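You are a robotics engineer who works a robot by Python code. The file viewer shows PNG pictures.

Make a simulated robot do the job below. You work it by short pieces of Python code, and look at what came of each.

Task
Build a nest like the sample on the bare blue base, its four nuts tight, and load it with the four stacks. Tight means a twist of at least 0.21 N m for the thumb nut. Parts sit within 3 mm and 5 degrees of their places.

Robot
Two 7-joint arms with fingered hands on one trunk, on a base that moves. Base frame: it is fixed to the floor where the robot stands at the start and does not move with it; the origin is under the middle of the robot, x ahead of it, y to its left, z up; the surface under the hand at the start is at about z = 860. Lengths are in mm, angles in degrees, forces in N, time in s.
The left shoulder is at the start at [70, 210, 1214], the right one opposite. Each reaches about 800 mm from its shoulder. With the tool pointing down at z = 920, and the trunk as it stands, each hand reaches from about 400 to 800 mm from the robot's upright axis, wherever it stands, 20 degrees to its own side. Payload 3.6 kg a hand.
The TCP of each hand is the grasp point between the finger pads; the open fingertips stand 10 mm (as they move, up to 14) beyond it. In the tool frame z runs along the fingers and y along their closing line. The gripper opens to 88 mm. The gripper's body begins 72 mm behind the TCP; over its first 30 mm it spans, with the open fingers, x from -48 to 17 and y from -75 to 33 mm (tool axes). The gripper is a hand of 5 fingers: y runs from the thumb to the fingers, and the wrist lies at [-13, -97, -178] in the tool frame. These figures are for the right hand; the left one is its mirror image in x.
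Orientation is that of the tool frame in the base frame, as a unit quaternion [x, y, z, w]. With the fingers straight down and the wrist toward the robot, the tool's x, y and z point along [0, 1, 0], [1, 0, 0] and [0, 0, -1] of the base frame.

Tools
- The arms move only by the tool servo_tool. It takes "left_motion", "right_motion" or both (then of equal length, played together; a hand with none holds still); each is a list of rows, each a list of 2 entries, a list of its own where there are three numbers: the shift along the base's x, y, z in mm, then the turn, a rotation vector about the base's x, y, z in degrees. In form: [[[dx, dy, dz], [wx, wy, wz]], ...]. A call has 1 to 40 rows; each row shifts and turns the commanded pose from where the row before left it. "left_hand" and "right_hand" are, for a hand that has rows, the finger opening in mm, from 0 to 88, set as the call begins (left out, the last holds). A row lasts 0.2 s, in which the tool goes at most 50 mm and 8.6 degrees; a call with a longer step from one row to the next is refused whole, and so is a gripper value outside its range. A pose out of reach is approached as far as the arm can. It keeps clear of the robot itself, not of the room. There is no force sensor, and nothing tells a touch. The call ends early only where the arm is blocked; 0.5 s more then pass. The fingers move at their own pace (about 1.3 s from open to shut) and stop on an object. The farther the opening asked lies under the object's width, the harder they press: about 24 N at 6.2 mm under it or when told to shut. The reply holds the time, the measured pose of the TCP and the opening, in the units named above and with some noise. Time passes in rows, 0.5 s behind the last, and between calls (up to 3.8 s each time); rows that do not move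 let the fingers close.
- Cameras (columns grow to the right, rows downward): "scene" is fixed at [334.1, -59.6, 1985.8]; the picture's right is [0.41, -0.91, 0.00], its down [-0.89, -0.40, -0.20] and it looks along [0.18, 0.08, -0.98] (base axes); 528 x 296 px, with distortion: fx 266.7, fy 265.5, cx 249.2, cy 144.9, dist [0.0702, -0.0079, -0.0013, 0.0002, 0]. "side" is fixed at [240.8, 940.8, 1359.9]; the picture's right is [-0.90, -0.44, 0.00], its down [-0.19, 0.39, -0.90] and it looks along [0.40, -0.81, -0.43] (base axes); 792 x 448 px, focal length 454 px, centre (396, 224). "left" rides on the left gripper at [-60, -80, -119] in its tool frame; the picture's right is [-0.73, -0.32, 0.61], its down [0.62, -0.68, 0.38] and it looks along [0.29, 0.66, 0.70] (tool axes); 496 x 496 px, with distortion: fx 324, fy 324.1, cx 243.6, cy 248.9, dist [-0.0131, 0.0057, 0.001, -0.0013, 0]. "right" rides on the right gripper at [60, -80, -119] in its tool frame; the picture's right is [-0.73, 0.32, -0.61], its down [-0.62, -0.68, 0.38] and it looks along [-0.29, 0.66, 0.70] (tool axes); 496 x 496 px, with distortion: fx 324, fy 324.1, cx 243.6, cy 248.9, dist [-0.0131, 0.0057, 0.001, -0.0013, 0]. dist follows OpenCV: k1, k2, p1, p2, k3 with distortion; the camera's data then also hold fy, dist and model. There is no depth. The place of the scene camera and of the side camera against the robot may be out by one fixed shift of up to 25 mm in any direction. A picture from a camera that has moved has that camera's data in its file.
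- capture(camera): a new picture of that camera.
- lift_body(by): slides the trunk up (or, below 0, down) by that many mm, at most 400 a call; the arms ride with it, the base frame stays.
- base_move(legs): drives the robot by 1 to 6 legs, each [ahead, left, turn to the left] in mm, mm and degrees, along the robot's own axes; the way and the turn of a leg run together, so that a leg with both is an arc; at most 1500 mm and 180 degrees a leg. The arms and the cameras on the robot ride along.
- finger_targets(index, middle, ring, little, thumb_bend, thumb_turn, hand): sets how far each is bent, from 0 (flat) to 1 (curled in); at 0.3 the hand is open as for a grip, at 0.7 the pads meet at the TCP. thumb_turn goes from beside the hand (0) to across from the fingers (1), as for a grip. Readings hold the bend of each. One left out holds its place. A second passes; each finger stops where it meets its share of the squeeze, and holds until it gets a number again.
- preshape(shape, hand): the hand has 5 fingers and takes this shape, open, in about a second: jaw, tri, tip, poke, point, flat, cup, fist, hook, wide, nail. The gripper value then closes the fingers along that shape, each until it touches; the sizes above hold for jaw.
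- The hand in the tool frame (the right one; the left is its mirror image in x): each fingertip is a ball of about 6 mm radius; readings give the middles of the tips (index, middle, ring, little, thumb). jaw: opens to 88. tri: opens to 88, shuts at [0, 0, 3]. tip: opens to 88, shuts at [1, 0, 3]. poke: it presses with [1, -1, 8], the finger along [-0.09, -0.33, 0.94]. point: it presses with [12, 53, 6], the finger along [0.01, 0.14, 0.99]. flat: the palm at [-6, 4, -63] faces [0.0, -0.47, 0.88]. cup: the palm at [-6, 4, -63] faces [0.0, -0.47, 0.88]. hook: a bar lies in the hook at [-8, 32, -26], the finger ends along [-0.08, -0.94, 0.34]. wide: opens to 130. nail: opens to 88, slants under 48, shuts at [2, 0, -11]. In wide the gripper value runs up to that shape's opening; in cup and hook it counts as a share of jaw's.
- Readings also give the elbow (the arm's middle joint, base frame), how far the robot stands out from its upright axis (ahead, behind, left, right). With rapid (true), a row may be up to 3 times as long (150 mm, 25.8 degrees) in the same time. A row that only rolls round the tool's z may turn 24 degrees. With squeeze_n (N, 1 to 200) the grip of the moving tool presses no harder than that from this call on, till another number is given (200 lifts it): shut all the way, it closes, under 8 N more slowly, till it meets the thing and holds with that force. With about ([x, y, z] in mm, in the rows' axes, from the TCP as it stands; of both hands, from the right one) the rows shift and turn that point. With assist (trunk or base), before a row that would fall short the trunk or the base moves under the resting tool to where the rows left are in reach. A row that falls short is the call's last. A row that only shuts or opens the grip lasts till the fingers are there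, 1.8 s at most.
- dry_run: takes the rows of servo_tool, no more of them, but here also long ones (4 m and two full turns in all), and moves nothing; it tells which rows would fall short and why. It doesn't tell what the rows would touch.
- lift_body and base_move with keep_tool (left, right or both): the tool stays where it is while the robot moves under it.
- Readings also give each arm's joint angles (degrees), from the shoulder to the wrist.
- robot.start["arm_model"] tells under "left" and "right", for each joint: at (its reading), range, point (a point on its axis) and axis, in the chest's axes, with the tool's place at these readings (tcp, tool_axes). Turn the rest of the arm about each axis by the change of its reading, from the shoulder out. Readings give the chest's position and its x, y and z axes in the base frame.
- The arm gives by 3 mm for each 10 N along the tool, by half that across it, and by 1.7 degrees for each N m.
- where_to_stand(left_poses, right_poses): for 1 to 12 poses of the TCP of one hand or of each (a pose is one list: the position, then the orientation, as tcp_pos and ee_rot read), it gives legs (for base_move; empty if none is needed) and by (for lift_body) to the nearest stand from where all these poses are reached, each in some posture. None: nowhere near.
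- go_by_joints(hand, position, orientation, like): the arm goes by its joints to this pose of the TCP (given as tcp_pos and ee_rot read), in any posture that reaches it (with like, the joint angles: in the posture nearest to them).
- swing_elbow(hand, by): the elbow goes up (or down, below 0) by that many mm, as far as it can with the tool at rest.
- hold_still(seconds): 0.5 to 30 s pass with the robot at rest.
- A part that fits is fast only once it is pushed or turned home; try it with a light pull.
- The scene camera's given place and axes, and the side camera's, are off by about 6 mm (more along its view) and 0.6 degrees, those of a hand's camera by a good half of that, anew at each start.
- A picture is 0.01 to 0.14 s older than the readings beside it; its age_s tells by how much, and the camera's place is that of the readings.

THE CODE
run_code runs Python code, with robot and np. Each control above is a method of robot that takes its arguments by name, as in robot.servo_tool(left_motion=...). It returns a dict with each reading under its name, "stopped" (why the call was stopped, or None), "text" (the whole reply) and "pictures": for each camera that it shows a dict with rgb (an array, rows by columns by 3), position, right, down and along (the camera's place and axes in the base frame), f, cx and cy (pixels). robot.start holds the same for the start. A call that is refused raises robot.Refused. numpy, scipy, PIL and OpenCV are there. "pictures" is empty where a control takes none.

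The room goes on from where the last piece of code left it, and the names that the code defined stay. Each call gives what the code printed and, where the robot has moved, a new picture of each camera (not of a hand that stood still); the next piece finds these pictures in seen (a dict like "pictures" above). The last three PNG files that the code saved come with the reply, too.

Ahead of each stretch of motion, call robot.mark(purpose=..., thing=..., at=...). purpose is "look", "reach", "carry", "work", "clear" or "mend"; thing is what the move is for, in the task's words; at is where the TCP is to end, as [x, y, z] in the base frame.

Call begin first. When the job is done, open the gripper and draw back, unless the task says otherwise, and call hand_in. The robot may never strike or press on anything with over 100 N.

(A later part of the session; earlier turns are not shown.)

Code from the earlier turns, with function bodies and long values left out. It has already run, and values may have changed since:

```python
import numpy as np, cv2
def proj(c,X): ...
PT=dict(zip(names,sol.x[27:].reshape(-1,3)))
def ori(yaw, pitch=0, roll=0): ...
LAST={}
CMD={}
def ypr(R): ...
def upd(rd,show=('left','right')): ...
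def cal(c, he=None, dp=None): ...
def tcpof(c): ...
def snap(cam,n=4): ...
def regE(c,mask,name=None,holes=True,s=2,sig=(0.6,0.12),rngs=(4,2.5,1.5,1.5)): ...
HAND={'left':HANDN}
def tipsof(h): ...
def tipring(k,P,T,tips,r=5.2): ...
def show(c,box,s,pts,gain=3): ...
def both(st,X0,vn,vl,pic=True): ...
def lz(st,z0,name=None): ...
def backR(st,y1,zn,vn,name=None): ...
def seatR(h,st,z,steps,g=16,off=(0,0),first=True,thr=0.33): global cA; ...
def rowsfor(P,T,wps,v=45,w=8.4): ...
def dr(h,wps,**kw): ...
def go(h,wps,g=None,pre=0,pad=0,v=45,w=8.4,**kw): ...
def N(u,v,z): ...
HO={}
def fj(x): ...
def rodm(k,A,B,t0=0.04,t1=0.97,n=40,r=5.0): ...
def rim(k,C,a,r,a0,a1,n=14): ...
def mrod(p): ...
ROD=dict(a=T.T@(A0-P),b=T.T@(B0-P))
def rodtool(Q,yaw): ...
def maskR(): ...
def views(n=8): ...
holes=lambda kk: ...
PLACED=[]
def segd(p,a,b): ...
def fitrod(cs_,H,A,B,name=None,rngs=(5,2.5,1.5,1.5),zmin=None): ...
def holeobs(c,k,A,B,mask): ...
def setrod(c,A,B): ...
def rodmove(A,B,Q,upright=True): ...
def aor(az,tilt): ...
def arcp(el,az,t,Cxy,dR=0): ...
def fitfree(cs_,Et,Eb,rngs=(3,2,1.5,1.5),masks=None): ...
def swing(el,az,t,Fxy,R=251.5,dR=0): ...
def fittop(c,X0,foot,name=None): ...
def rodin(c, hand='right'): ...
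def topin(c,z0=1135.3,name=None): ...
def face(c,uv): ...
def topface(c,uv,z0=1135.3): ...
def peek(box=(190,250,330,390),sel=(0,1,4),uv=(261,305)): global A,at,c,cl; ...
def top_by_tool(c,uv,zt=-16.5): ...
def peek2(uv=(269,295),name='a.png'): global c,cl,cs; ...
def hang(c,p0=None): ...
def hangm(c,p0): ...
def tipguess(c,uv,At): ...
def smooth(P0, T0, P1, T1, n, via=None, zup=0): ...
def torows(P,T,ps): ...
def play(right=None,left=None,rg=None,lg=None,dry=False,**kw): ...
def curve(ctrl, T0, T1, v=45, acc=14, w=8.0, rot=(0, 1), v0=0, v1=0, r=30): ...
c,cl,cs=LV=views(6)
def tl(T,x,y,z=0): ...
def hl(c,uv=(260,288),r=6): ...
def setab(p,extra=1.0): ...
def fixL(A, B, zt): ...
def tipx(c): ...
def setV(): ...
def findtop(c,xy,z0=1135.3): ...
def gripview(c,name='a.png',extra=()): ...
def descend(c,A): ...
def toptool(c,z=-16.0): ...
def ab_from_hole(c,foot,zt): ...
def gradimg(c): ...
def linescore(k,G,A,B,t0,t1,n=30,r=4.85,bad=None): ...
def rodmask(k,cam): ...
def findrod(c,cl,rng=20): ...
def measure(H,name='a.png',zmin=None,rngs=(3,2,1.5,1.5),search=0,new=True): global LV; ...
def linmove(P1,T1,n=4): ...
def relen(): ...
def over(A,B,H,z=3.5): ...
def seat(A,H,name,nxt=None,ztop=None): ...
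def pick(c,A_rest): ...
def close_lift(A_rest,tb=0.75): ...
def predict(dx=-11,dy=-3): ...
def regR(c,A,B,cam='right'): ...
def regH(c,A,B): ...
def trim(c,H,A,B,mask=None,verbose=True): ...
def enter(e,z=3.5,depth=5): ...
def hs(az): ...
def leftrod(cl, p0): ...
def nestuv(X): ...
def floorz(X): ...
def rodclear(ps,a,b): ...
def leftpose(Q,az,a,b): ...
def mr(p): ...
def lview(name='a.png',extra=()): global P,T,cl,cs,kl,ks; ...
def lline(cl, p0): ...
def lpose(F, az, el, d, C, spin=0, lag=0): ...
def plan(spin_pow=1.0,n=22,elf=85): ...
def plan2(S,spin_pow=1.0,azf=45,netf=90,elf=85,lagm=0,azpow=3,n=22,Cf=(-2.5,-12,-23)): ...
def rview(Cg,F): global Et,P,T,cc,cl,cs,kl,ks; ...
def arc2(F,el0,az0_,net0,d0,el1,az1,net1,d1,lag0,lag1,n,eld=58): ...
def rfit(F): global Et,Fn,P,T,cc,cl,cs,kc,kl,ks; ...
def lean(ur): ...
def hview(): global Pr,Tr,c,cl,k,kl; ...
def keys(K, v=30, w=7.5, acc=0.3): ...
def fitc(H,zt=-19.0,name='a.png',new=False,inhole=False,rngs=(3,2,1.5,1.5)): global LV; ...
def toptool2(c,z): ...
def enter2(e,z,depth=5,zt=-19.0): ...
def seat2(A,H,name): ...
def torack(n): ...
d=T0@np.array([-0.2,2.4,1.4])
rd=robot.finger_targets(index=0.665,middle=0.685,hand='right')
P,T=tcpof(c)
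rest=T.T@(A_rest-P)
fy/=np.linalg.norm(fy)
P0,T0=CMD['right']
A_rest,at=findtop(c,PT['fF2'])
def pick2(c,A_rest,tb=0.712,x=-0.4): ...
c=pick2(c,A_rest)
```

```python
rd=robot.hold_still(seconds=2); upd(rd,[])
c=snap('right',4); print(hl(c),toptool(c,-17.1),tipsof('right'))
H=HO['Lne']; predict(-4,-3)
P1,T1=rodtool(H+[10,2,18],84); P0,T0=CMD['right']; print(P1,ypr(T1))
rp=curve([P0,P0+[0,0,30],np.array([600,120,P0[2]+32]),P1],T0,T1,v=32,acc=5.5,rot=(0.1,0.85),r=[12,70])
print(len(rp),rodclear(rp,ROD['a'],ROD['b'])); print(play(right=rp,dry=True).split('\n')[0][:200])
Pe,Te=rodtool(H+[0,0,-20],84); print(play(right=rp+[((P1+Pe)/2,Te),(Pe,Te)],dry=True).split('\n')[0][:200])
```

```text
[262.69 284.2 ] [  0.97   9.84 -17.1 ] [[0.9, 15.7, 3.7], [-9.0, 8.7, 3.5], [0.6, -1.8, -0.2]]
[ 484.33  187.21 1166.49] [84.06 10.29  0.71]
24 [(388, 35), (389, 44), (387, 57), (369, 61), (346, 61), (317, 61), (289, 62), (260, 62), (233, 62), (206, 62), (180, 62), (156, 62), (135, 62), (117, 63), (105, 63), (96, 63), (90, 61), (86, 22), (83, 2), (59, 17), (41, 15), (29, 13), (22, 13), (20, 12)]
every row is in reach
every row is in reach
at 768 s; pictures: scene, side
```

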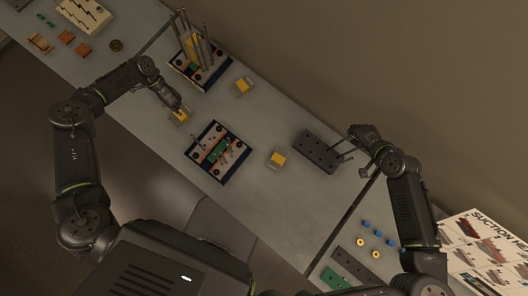

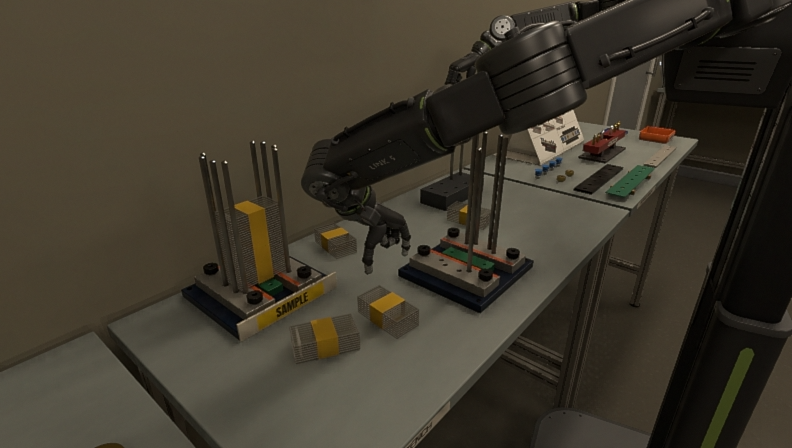

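```python
rp=curve([P0,P0+[0,0,30],np.array([572,78,P0[2]+34]),P1],T0,T1,v=32,acc=5.5,rot=(0.1,0.85),r=[12,70])
cl_=rodclear(rp,ROD['a'],ROD['b']); print(cl_); assert min(x[1] for x in cl_)>8 and min(x[0] for x in cl_)>15
robot.mark(purpose='carry',thing='rod',at=P1.round(0).tolist())
play(rp)
def look(H,search,zt=-17.1):
    global LV
    LV=views(6); c,cl,cs=LV; ROD['a'][2]=zt; findrod(c,cl,search); P,T=tcpof(c); regH(c,P+T@ROD['a'],P+T@ROD['b']); A,B=fitc(H,zt); print(hl(c,(265,282))); return A,B
A,B=look(H,18)
```

```text
[(388, 35), (389, 44), (386, 58), (368, 61), (344, 62), (314, 62), (284, 62), (254, 63), (224, 63), (195, 63), (166, 64), (139, 64), (113, 64), (90, 64), (70, 64), (56, 25), (52, 23), (60, 20), (54, 17), (37, 15), (26, 14), (21, 13), (20, 12)]
t=774.1 right pos [ 483.3  189.7 1166.9] ypr [83.74 10.07  0.78] gap 2.4 err [-1.   2.5  0.4] rot [-0.22  0.09 -0.32]
  regE dp [-0.18 -1.79 -1.54 -0.19  0.02 -0.04] n 99 med 0.22 |  regE dp [-0.87 -1.16 -1.18 -0.08 -0.05  0.02] n 211 med 0.29 |
   search [ -0.74   9.33 -17.1 ] [  0.6 -46.3 246.6] 0.46
   regR [-1.38 -3.36  1.46 -0.04 -0.01 -0.03] holes 2 [[0.1, 0.2], [0.1, 0.0]] rod pts 60 0.6
  fitc tip-hole [ 7.33 -5.78 20.78] top-hole [  9.04   3.75 290.11] [116, 61, 92] 0.66
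   in tool [  0.1  13.5 -16.4] [ -3.  -43.1 247.1] [[-0.3, 15.4, 4.9], [-9.0, 8.7, 3.5], [1.0, -1.2, 0.7]]
[265.04 287.27]
at 774 s; pictures: scene, right, side, a.png
```

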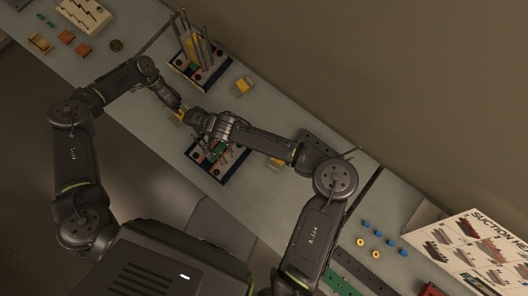

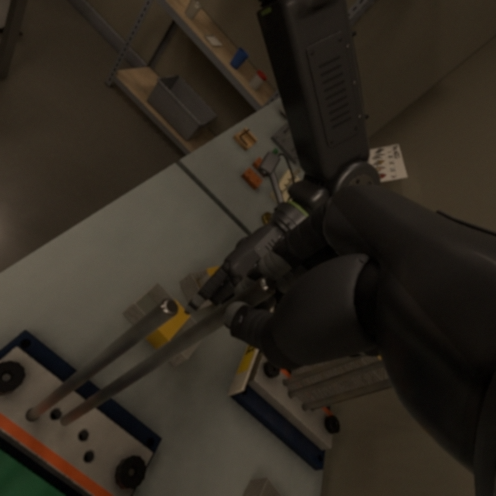

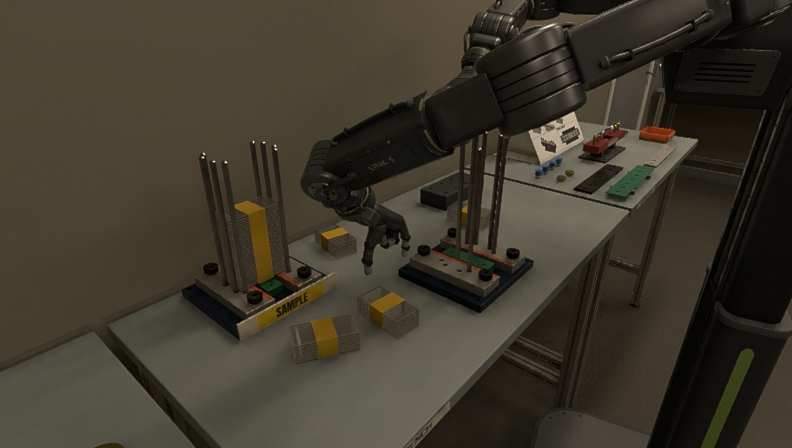

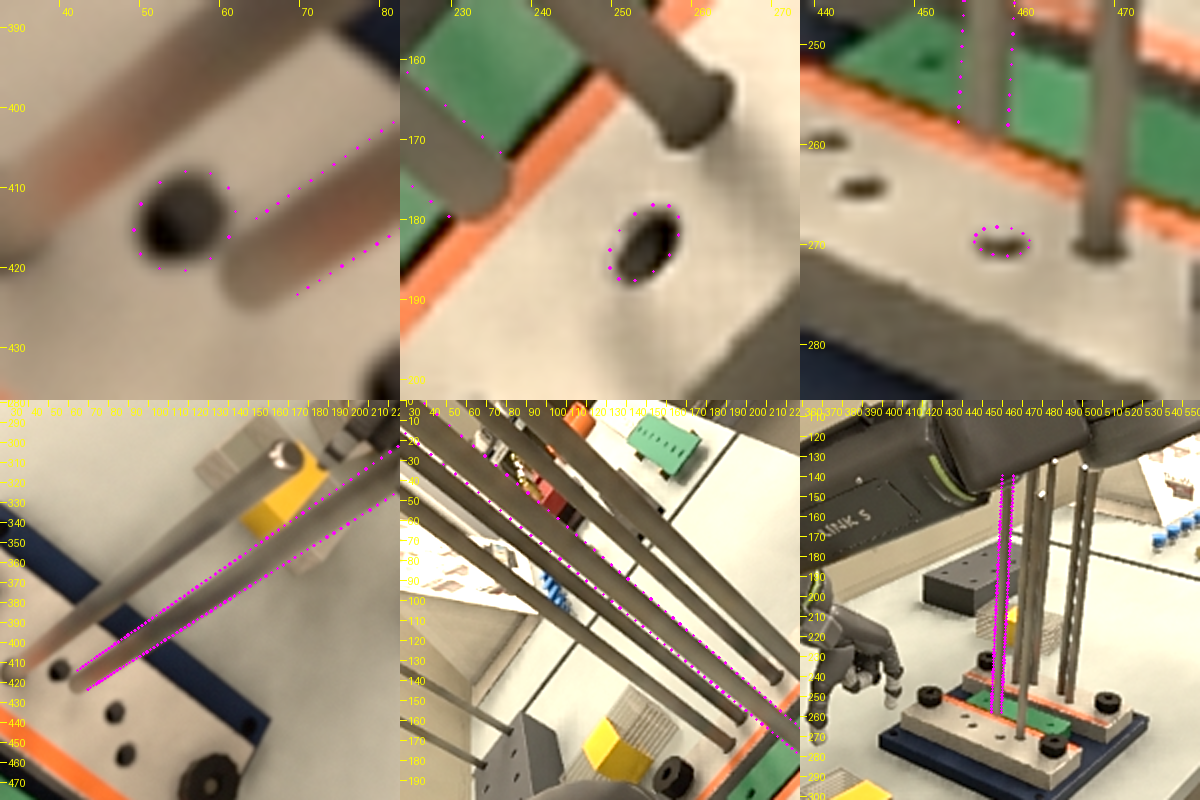

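```python
play(linmove(*rodmove(A,B,H+[0,0,5.0]),4)); A,B=look(H,6)
```

```text
t=775.4 right pos [ 474.5  185.3 1153.5] ypr [83.85 12.38  0.67] gap 2.4 err [-0.9  1.1  2.9] rot [ 0.05  0.1  -0.24]
  regE dp [-0.66 -1.83 -1.05 -0.16  0.07 -0.1 ] n 93 med 0.31 |  regE dp [-1.03 -1.56 -1.73 -0.11 -0.06  0.1 ] n 212 med 0.3 |
   search [ -0.75   9.41 -17.1 ] [ -1.5 -44.6 246.9] 0.454
   regR [-1.81 -3.17  1.21 -0.02  0.04 -0.03] holes 2 [[0.2, 0.2], [-0.0, -0.0]] rod pts 41 0.6
  fitc tip-hole [-2.3  -0.57  5.43] top-hole [ -0.75  -0.46 274.93] [86, 70, 63] 0.61
   in tool [ -0.2  12.3 -16.5] [ -1.6 -45.5 246.8] [[0.0, 14.9, 3.7], [-9.0, 8.7, 3.5], [1.0, -1.2, 0.7]]
[265.09 287.16]
at 775 s; pictures: scene, right, side, a.png
```

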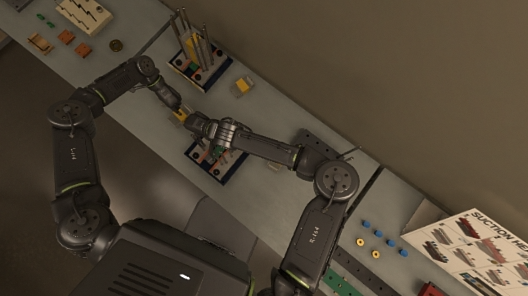

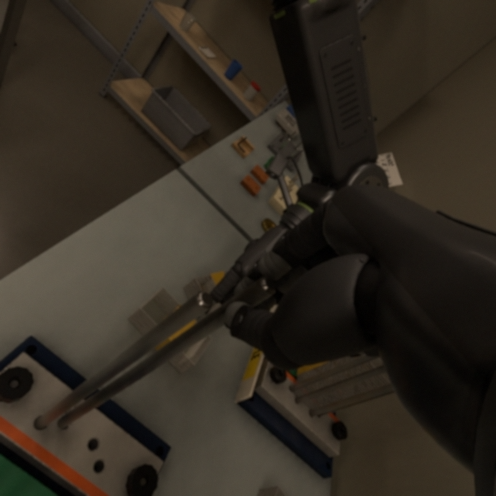

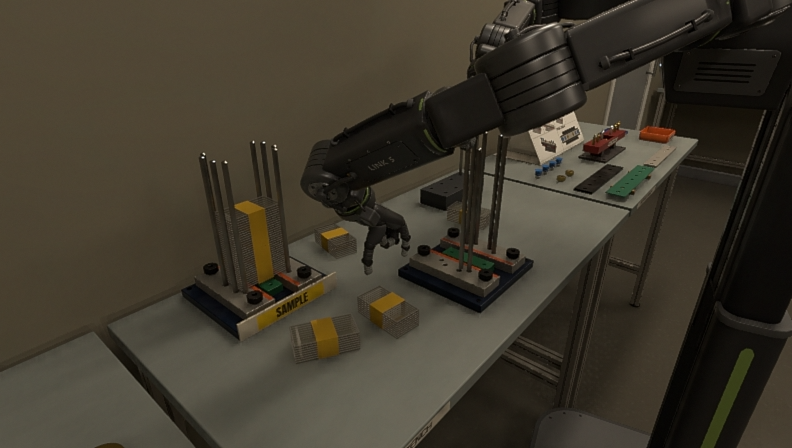

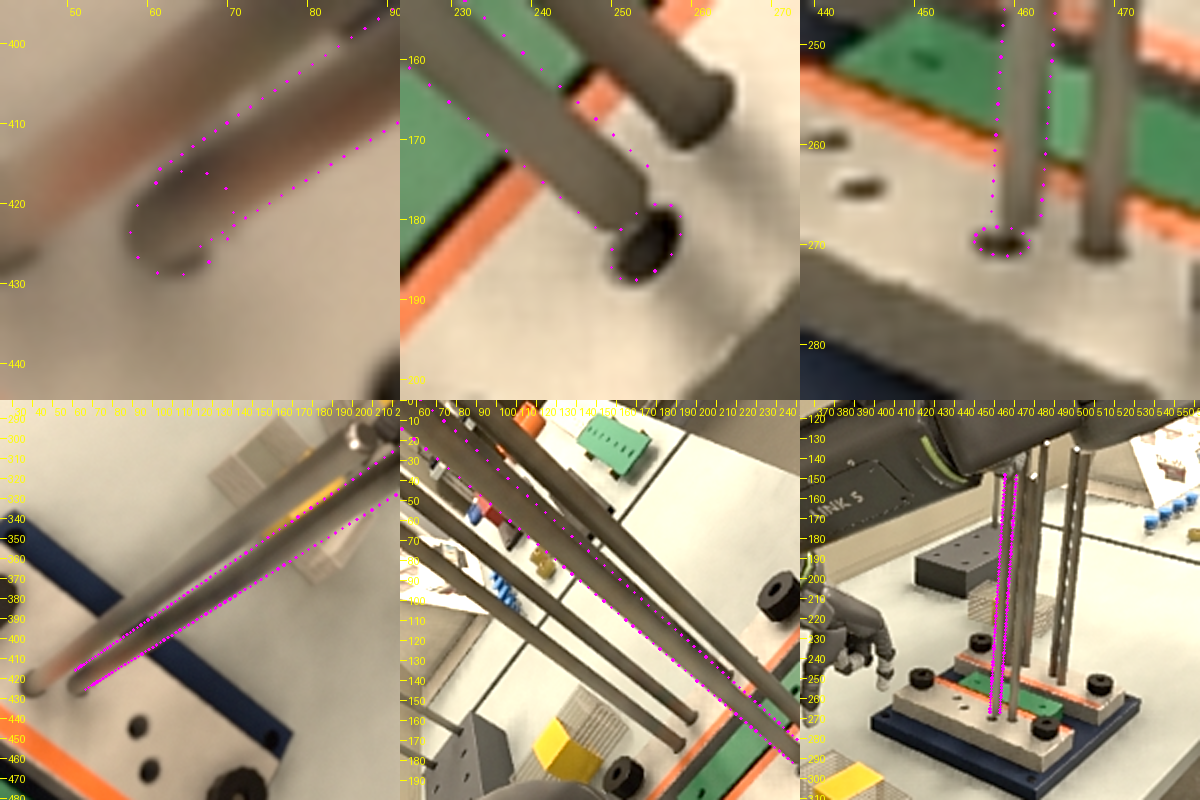

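```python
RODk=dict(ROD); A2,B2=measure(H,new=False,rngs=(2.5,2,1.5,1.5)); ROD.update(RODk)
```

```text
regR [-1.93 -3.07  1.19 -0.04  0.02 -0.03] holes 2 [[0.2, 0.2], [-0.0, -0.0]] rod pts 34 0.46
   trim left [ 0.11 -0.13] 1 [0. 0.]
   trim side [0. 0.] 2 [0.15 0.17]
  ROD tip-hole [-2.15 -1.5   3.89] top-hole [ -0.57   1.07 273.31] tilt [0.34 0.55] L 269.4 [('right', 125, 0.45), ('left', 86, 0.14), ('side', 75, 0.23)]
   in tool [ -0.3  13.3 -14.6] [ -1.8 -46.8 248. ] [[0.0, 14.9, 3.7], [-9.0, 8.7, 3.5], [1.0, -1.2, 0.7]]
at 775 s; pictures: a.png
```

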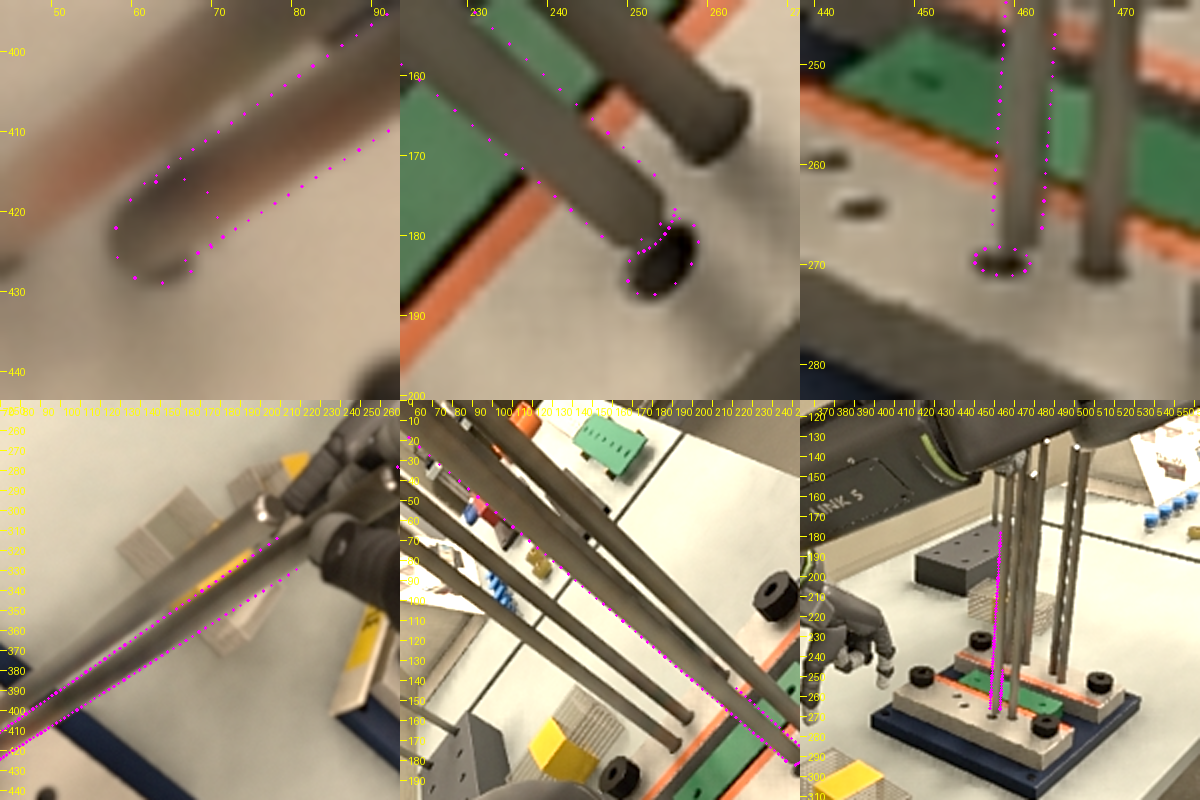

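```python
A,B=enter2(np.array([-2.15,-1.4]),4.8,zt=-16.5)
```

```text
t=777.1 right pos [ 476.4  186.4 1141.9] ypr [83.85 12.38  0.67] gap 9.8 err [-1.2  0.8  1.1] rot [ 0.05  0.1  -0.24]
  regE dp [-0.06 -1.29 -1.09 -0.15 -0.   -0.05] n 94 med 0.29 |  regE dp [-0.88 -2.02 -2.05 -0.14 -0.06  0.08] n 212 med 0.3 |
   regR [-1.08 -2.68  1.61 -0.01  0.   -0.02] holes 2 [[0.2, 0.2], [-0.0, -0.0]] rod pts 46 0.66
  fitc tip-hole [-0.25 -0.26 -2.91] top-hole [  0.09   4.48 266.55] [99, 71, 65] 0.99
   in tool [  2.5  14.8 -16.7] [ -1.3 -47.  245.6] [[-0.6, 10.4, 3.5], [-10.1, 6.6, 3.0], [-1.9, -13.8, 4.9]]
[263.03 272.93] [[-0.6, 10.4, 3.5], [-10.1, 6.6, 3.0], [-1.9, -13.8, 4.9]]
at 777 s; pictures: scene, right, side, a.png
```

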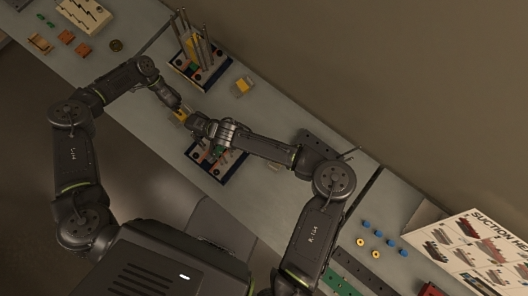

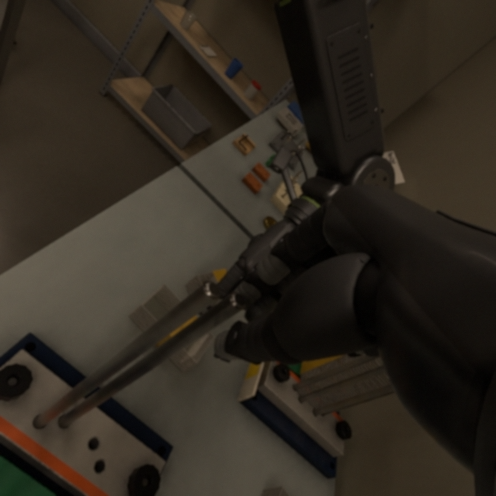

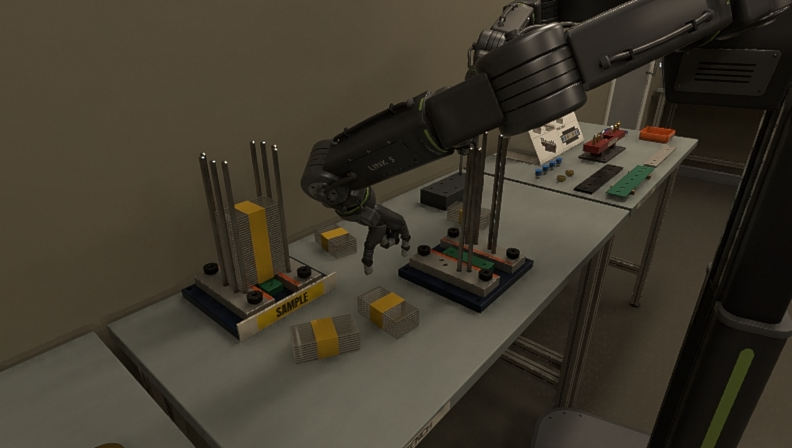

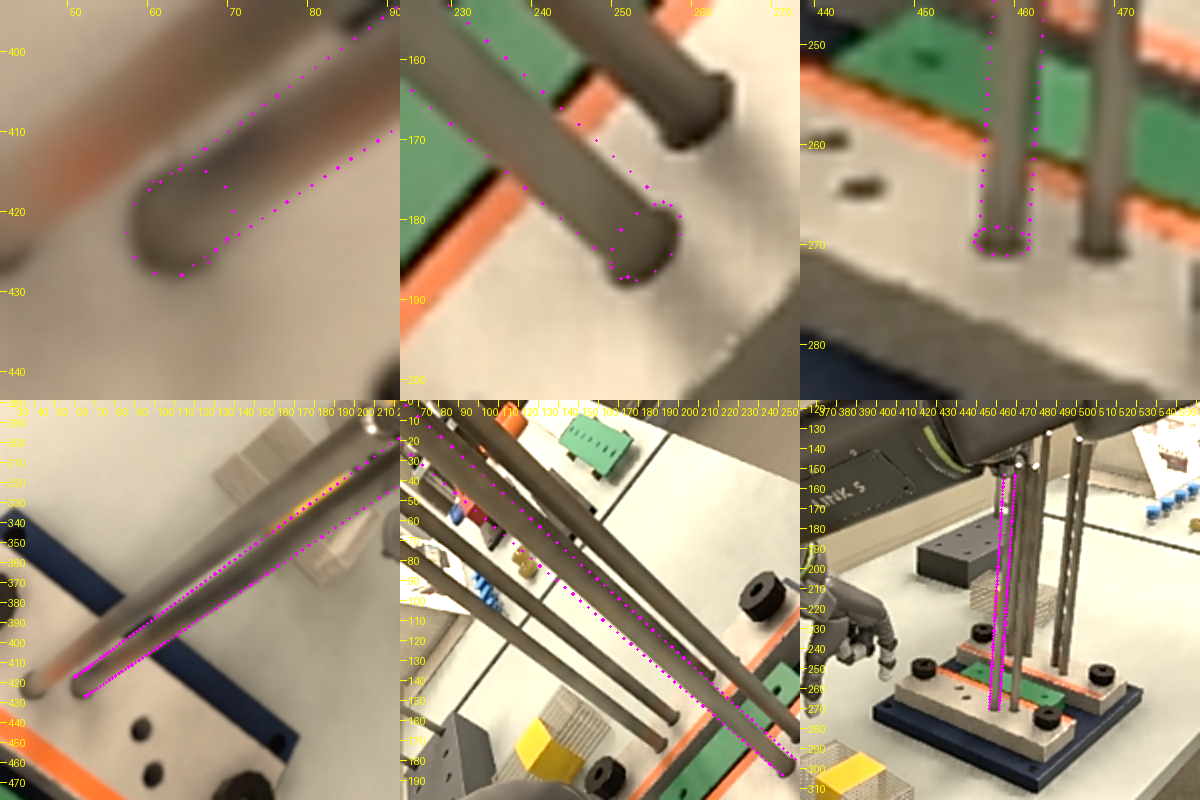

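```python
print(LAST['rd']['right_bend'],LAST['rd']['text'][:900])
c=LV[0]; k=cal(c); P,T=tcpof(c)
pts=[proj(k,HO[n]+[0,0,249.2]) for n in ('Lnc','Lne')]+list(tipring(k,P,T,np.array(tipsof('right'))))
show(c,(170,240,310,380),7,pts,gain=3.5).save('a.png'); print(T.T@(HO['Lne']+[0,0,249.2]-P),T.T@(HO['Lnc']+[0,0,249.2]-P))
```

```text
[0.65, 0.69, 0.95, 0.96, 0.7, 1.0] time: 777.1
left_tcp_pos: [552.8, 352.8, 984.5]
left_ee_rot: [0.985, -0.172, 0.001, 0.003]
left_finger_gap: 70.7
left_shape: nail
left_bend: [0.38, 0.93, 0.95, 0.97, 0.4, 1.0]
left_fingertips: [[-0.1, 41.3, 3.0], [7.1, -3.0, -40.4], [20.8, -5.5, -46.3], [30.9, -6.7, -52.5], [0.7, -41.4, 2.1]]
left_joint angles: [64.7, 52.5, -93.3, 57.5, 126.6, -75.7, -118.2]
left_elbow: [333.9, 434.1, 1302.7]
right_tcp_pos: [476.4, 186.4, 1141.9]
right_ee_rot: [0.054, 0.993, 0.108, 0.0]
right_finger_gap: 9.8
right_shape: fingers
right_bend: [0.65, 0.69, 0.95, 0.96, 0.7, 1.0]
right_fingertips: [[-0.6, 10.4, 3.5], [-10.1, 6.6, 3.0], [-21.3, -6.1, -45.5], [-30.2, -7.2, -51.7], [-1.9, -13.8, 4.9]]
right_joint angles: [87.6, 9.0, -104.7, 99.7, 72.7, -26.9, 16.4]
right_elbow: [453.5, -229.6, 1370.6]
right joints allow a turn about the tool's z of: [120.0, 0.0]
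trunk travel left (down, up): [-931.0, 9.0]
robot 
[ 1.92  6.73 -0.72] [19.92 -1.6  -2.28]
at 777 s; pictures: a.png
```

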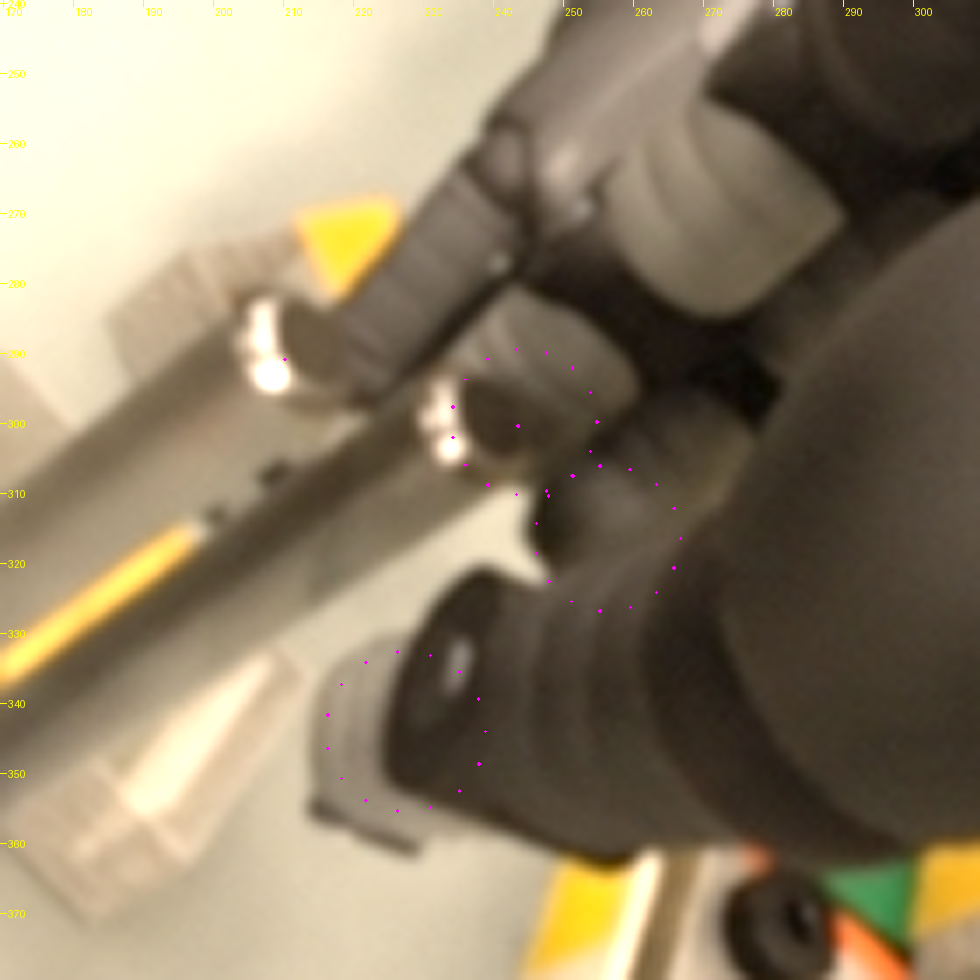

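```python
PLACED.append('Lne')
P0,T0=CMD['right']; dy=tl(ori(ypr(T0)[0]),-0.5,3.5)
robot.mark(purpose='clear',thing='rod',at=(P0+dy+[0,0,26]).round(0).tolist())
play([(P0+dy+[0,0,4],T0),(P0+dy+[0,0,15],T0),(P0+dy+[0,0,26],T0)])
c=snap('right',6); regE(c,HAND['right'],sig=(1.5,0.2),rngs=(3,2,1.5,1.5)); k=cal(c)
pts=[proj(k,HO[n]+[0,0,249.2]) for n in PLACED]; u=pts[-1].astype(int)
show(c,(u[0]-90,u[1]-60,u[0]+70,u[1]+60),6,pts,gain=3).save('b.png'); print(tipsof('right'))
```

```text
t=778.2 right pos [ 477.7  191.4 1168.7] ypr [83.85 12.38  0.67] gap 0.3 err [-0.7  2.4  1.9] rot [ 0.05  0.1  -0.24]
  regE dp [-0.62 -1.32 -1.22 -0.15  0.06 -0.1 ] n 83 med 0.2
[[-0.6, 10.4, 3.5], [-9.7, 8.0, 2.7], [-1.9, -4.6, 2.5]]
at 778 s; pictures: scene, right, side, b.png
```

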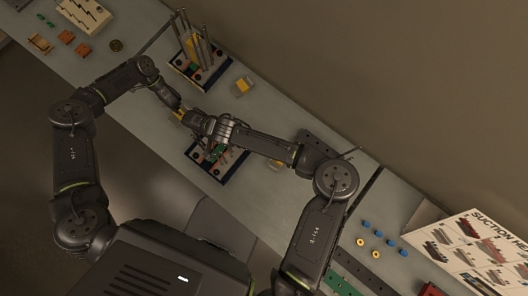

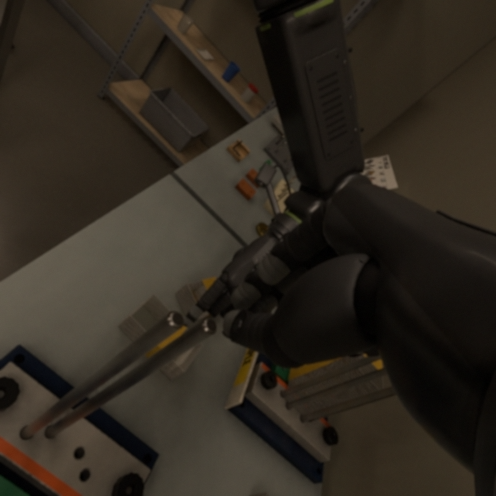

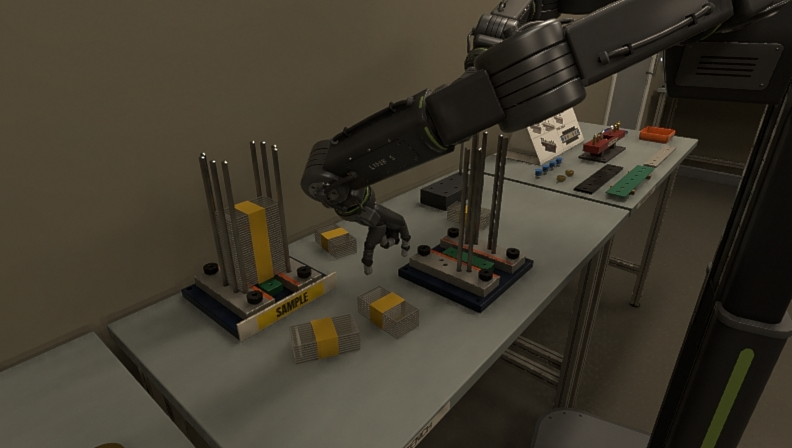

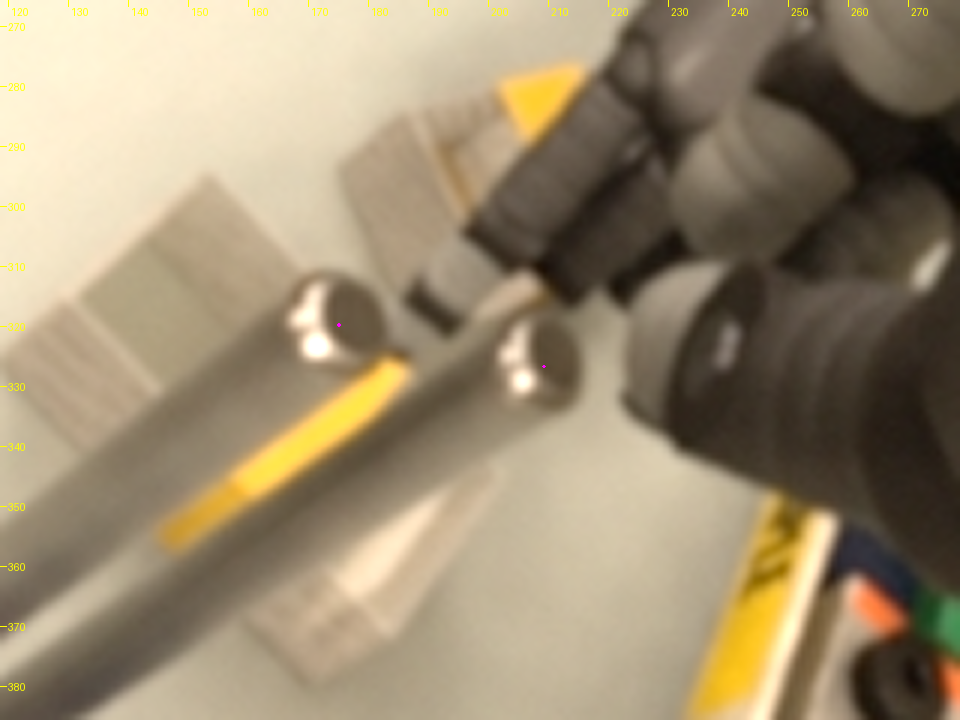

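```python
c,A_rest=torack('N3')
c=pick2(c,A_rest,tb=0.72,x=-0.7)
```

```text
t=782.4 right pos [ 606.1 -317.5 1153.6] ypr [45.14  9.91 -0.25] gap 7.4 err [-0.2  3.6  0.6] rot [-0.24 -0.12  0.14]
  V [0.65, 0.73, 0.95, 0.96, 0.6, 1.0] [[-0.3, 10.1, 3.0], [-9.8, 3.6, -1.1], [-1.0, -20.2, 3.3]]
  face [215.14 331.95] top [ 604.93 -319.36 1135.3 ] in tool [-0.35 -4.83 19.44] hand-cmd [-0.61  2.94  2.28]
t=786.8 right pos [ 601.7 -322.3 1115.5] ypr [44.79  9.86 -0.12] gap 15.5 err [-1.   1.9  0.8] rot [-0.18  0.01 -0.21]
  seated [261.39 293.3 ] [  0.82   4.18 -18.42] [  0.    8.5 -18.4] [[1.3, 10.1, 3.5], [-9.1, 7.7, 3.0], [-1.0, -20.2, 3.3]] [0.65, 0.68, 0.95, 0.96, 0.6, 1.0]
   [[0.2, 16.3, 4.9], [-8.6, 9.4, 3.6], [-0.2, 0.1, 0.5]] [0.58, 0.67, 0.95, 0.96, 0.73, 1.0]
  gripped [263.97 278.69] [  2.93  12.09 -18.73] [  0.22   8.65 -18.73]
Traceback (most recent call last):
  File "code324", line 2, in <module>
    c=pick2(c,A_rest,tb=0.72,x=-0.7)
  File "code316", line 10, in pick2
    if not(-2<at[0]<2.0 and at[1]>5.5 and tipsof('right')[2][1]<3): raise RuntimeError('grip odd')
                                                                    ^^^^^^^^^^^^^^^^^^^^^^^^^^^^^^
RuntimeError: grip odd
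at 788 s; pictures: scene, right, side, a.png, c.png, b.png
```

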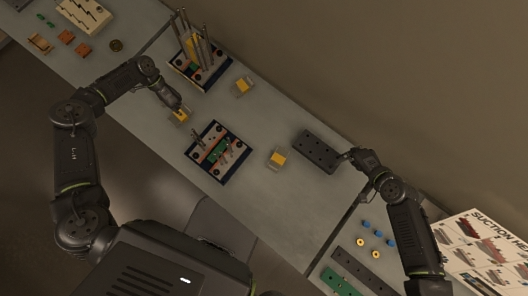

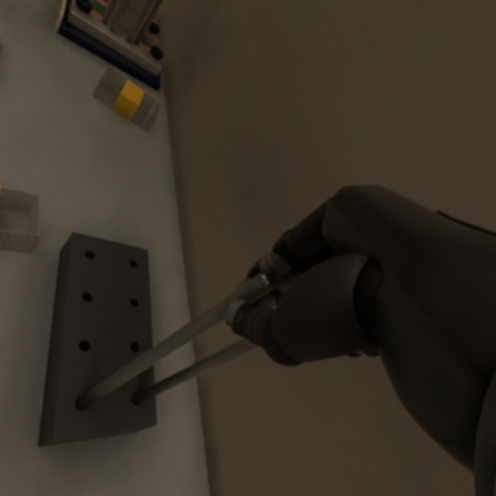

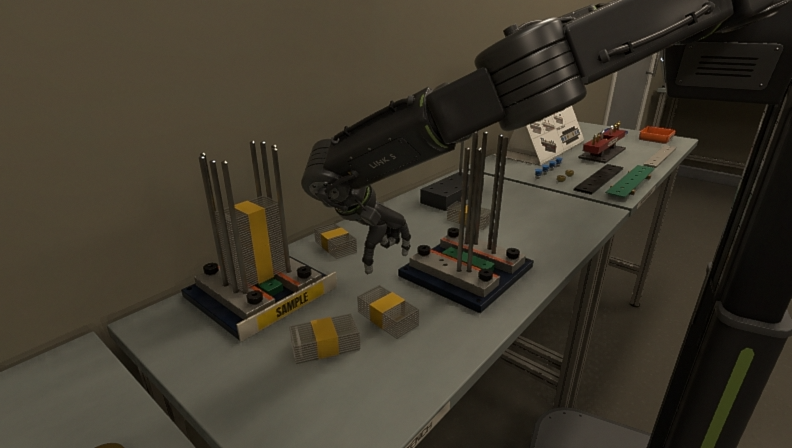

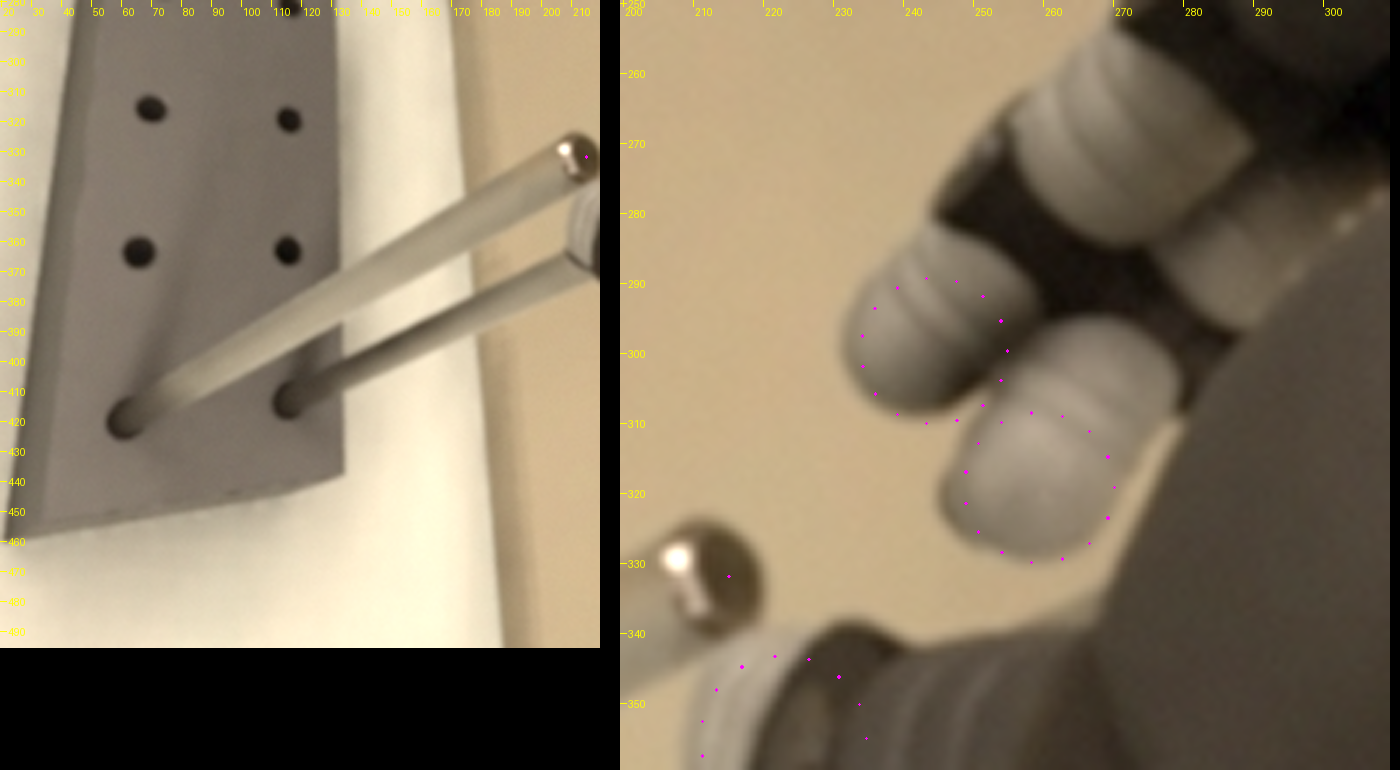

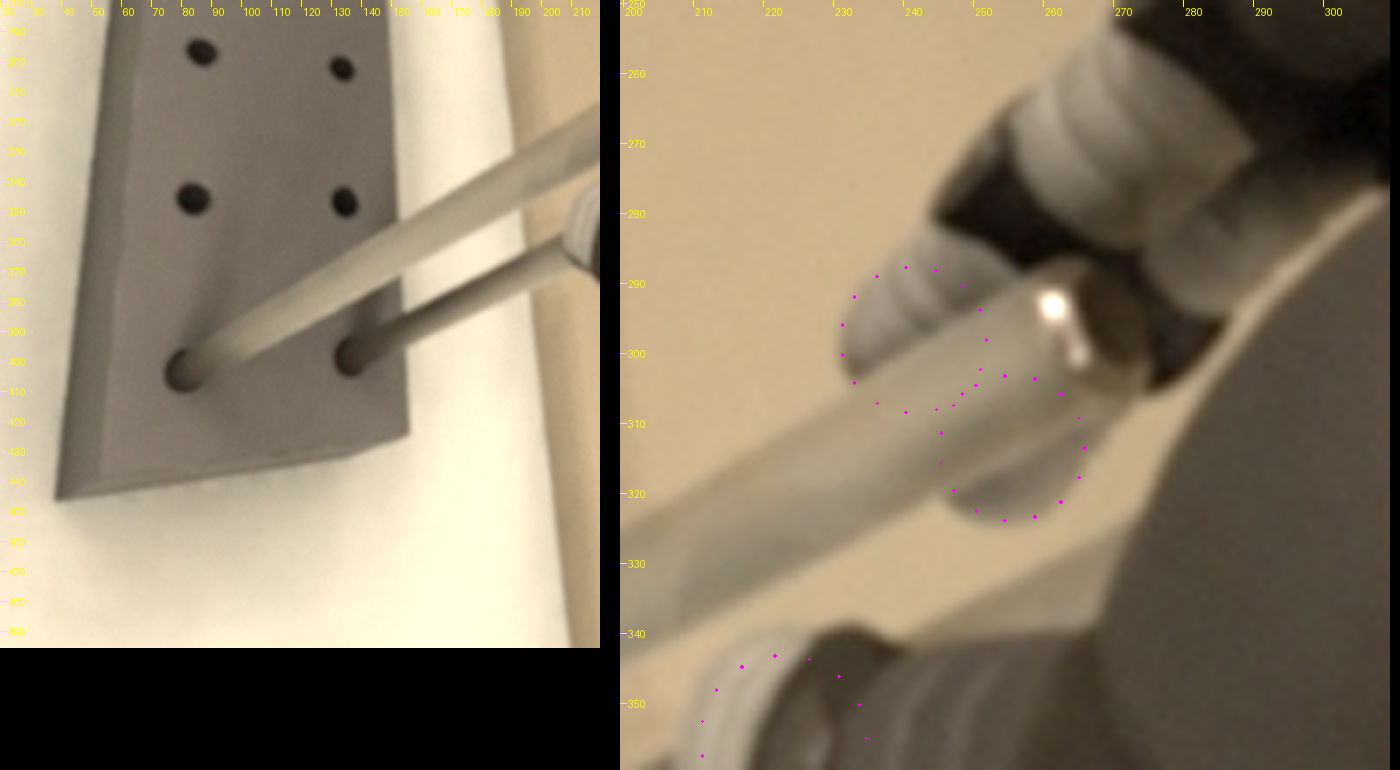

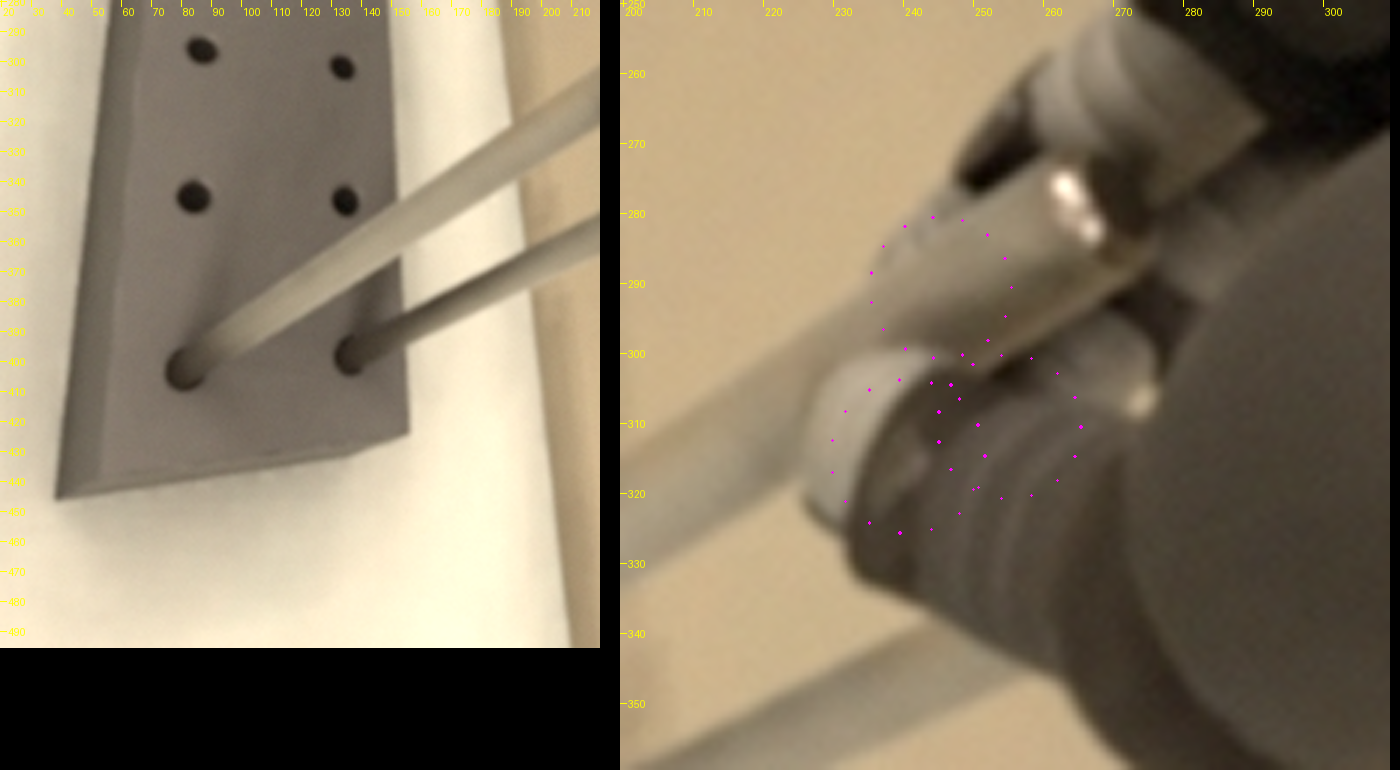

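```python
robot.mark(purpose='mend',thing='rod',at=CMD['right'][0].round(0).tolist())
P0,T0=CMD['right']; dy=tl(ori(45),0.0,5.5)+[0,0,1.0]
play([(P0+dy*0.4,T0),(P0+dy*0.8,T0),(P0+dy,T0),(P0+dy,T0)],rg=8); print(tipsof('right'),LAST['rd']['right_bend'])
setV()
c=snap('right',4); P,T=tcpof(c); rest=T.T@(A_rest-P); at=toptool(c,rest[2]); print('  now',hl(c,(260,297)),at,rest.round(1),tipsof('right'),LAST['rd']['right_bend']); gripview(c,'c.png',[proj(cal(c),A_rest)])
```

```text
t=789.5 right pos [ 606.4 -318.3 1116.9] ypr [44.79  9.86 -0.12] gap 7.5 err [-0.2  2.   1.2] rot [-0.18  0.01 -0.21]
[[0.7, 10.5, 3.6], [-8.5, -6.0, -28.1], [-0.6, -11.7, 2.9]] [0.65, 0.86, 0.95, 0.96, 0.66, 1.0]
  V [0.64, 0.68, 0.95, 0.96, 0.6, 1.0] [[-0.1, 10.5, 4.2], [-8.8, 8.6, 2.4], [-1.3, -22.1, 3.5]]
  now [257.64 297.03] [  1.44   1.95 -17.51] [  0.    1.8 -17.5] [[-0.1, 10.5, 4.2], [-8.8, 8.6, 2.4], [-1.3, -22.1, 3.5]] [0.64, 0.68, 0.95, 0.96, 0.6, 1.0]
at 792 s; pictures: scene, right, side, c.png
```

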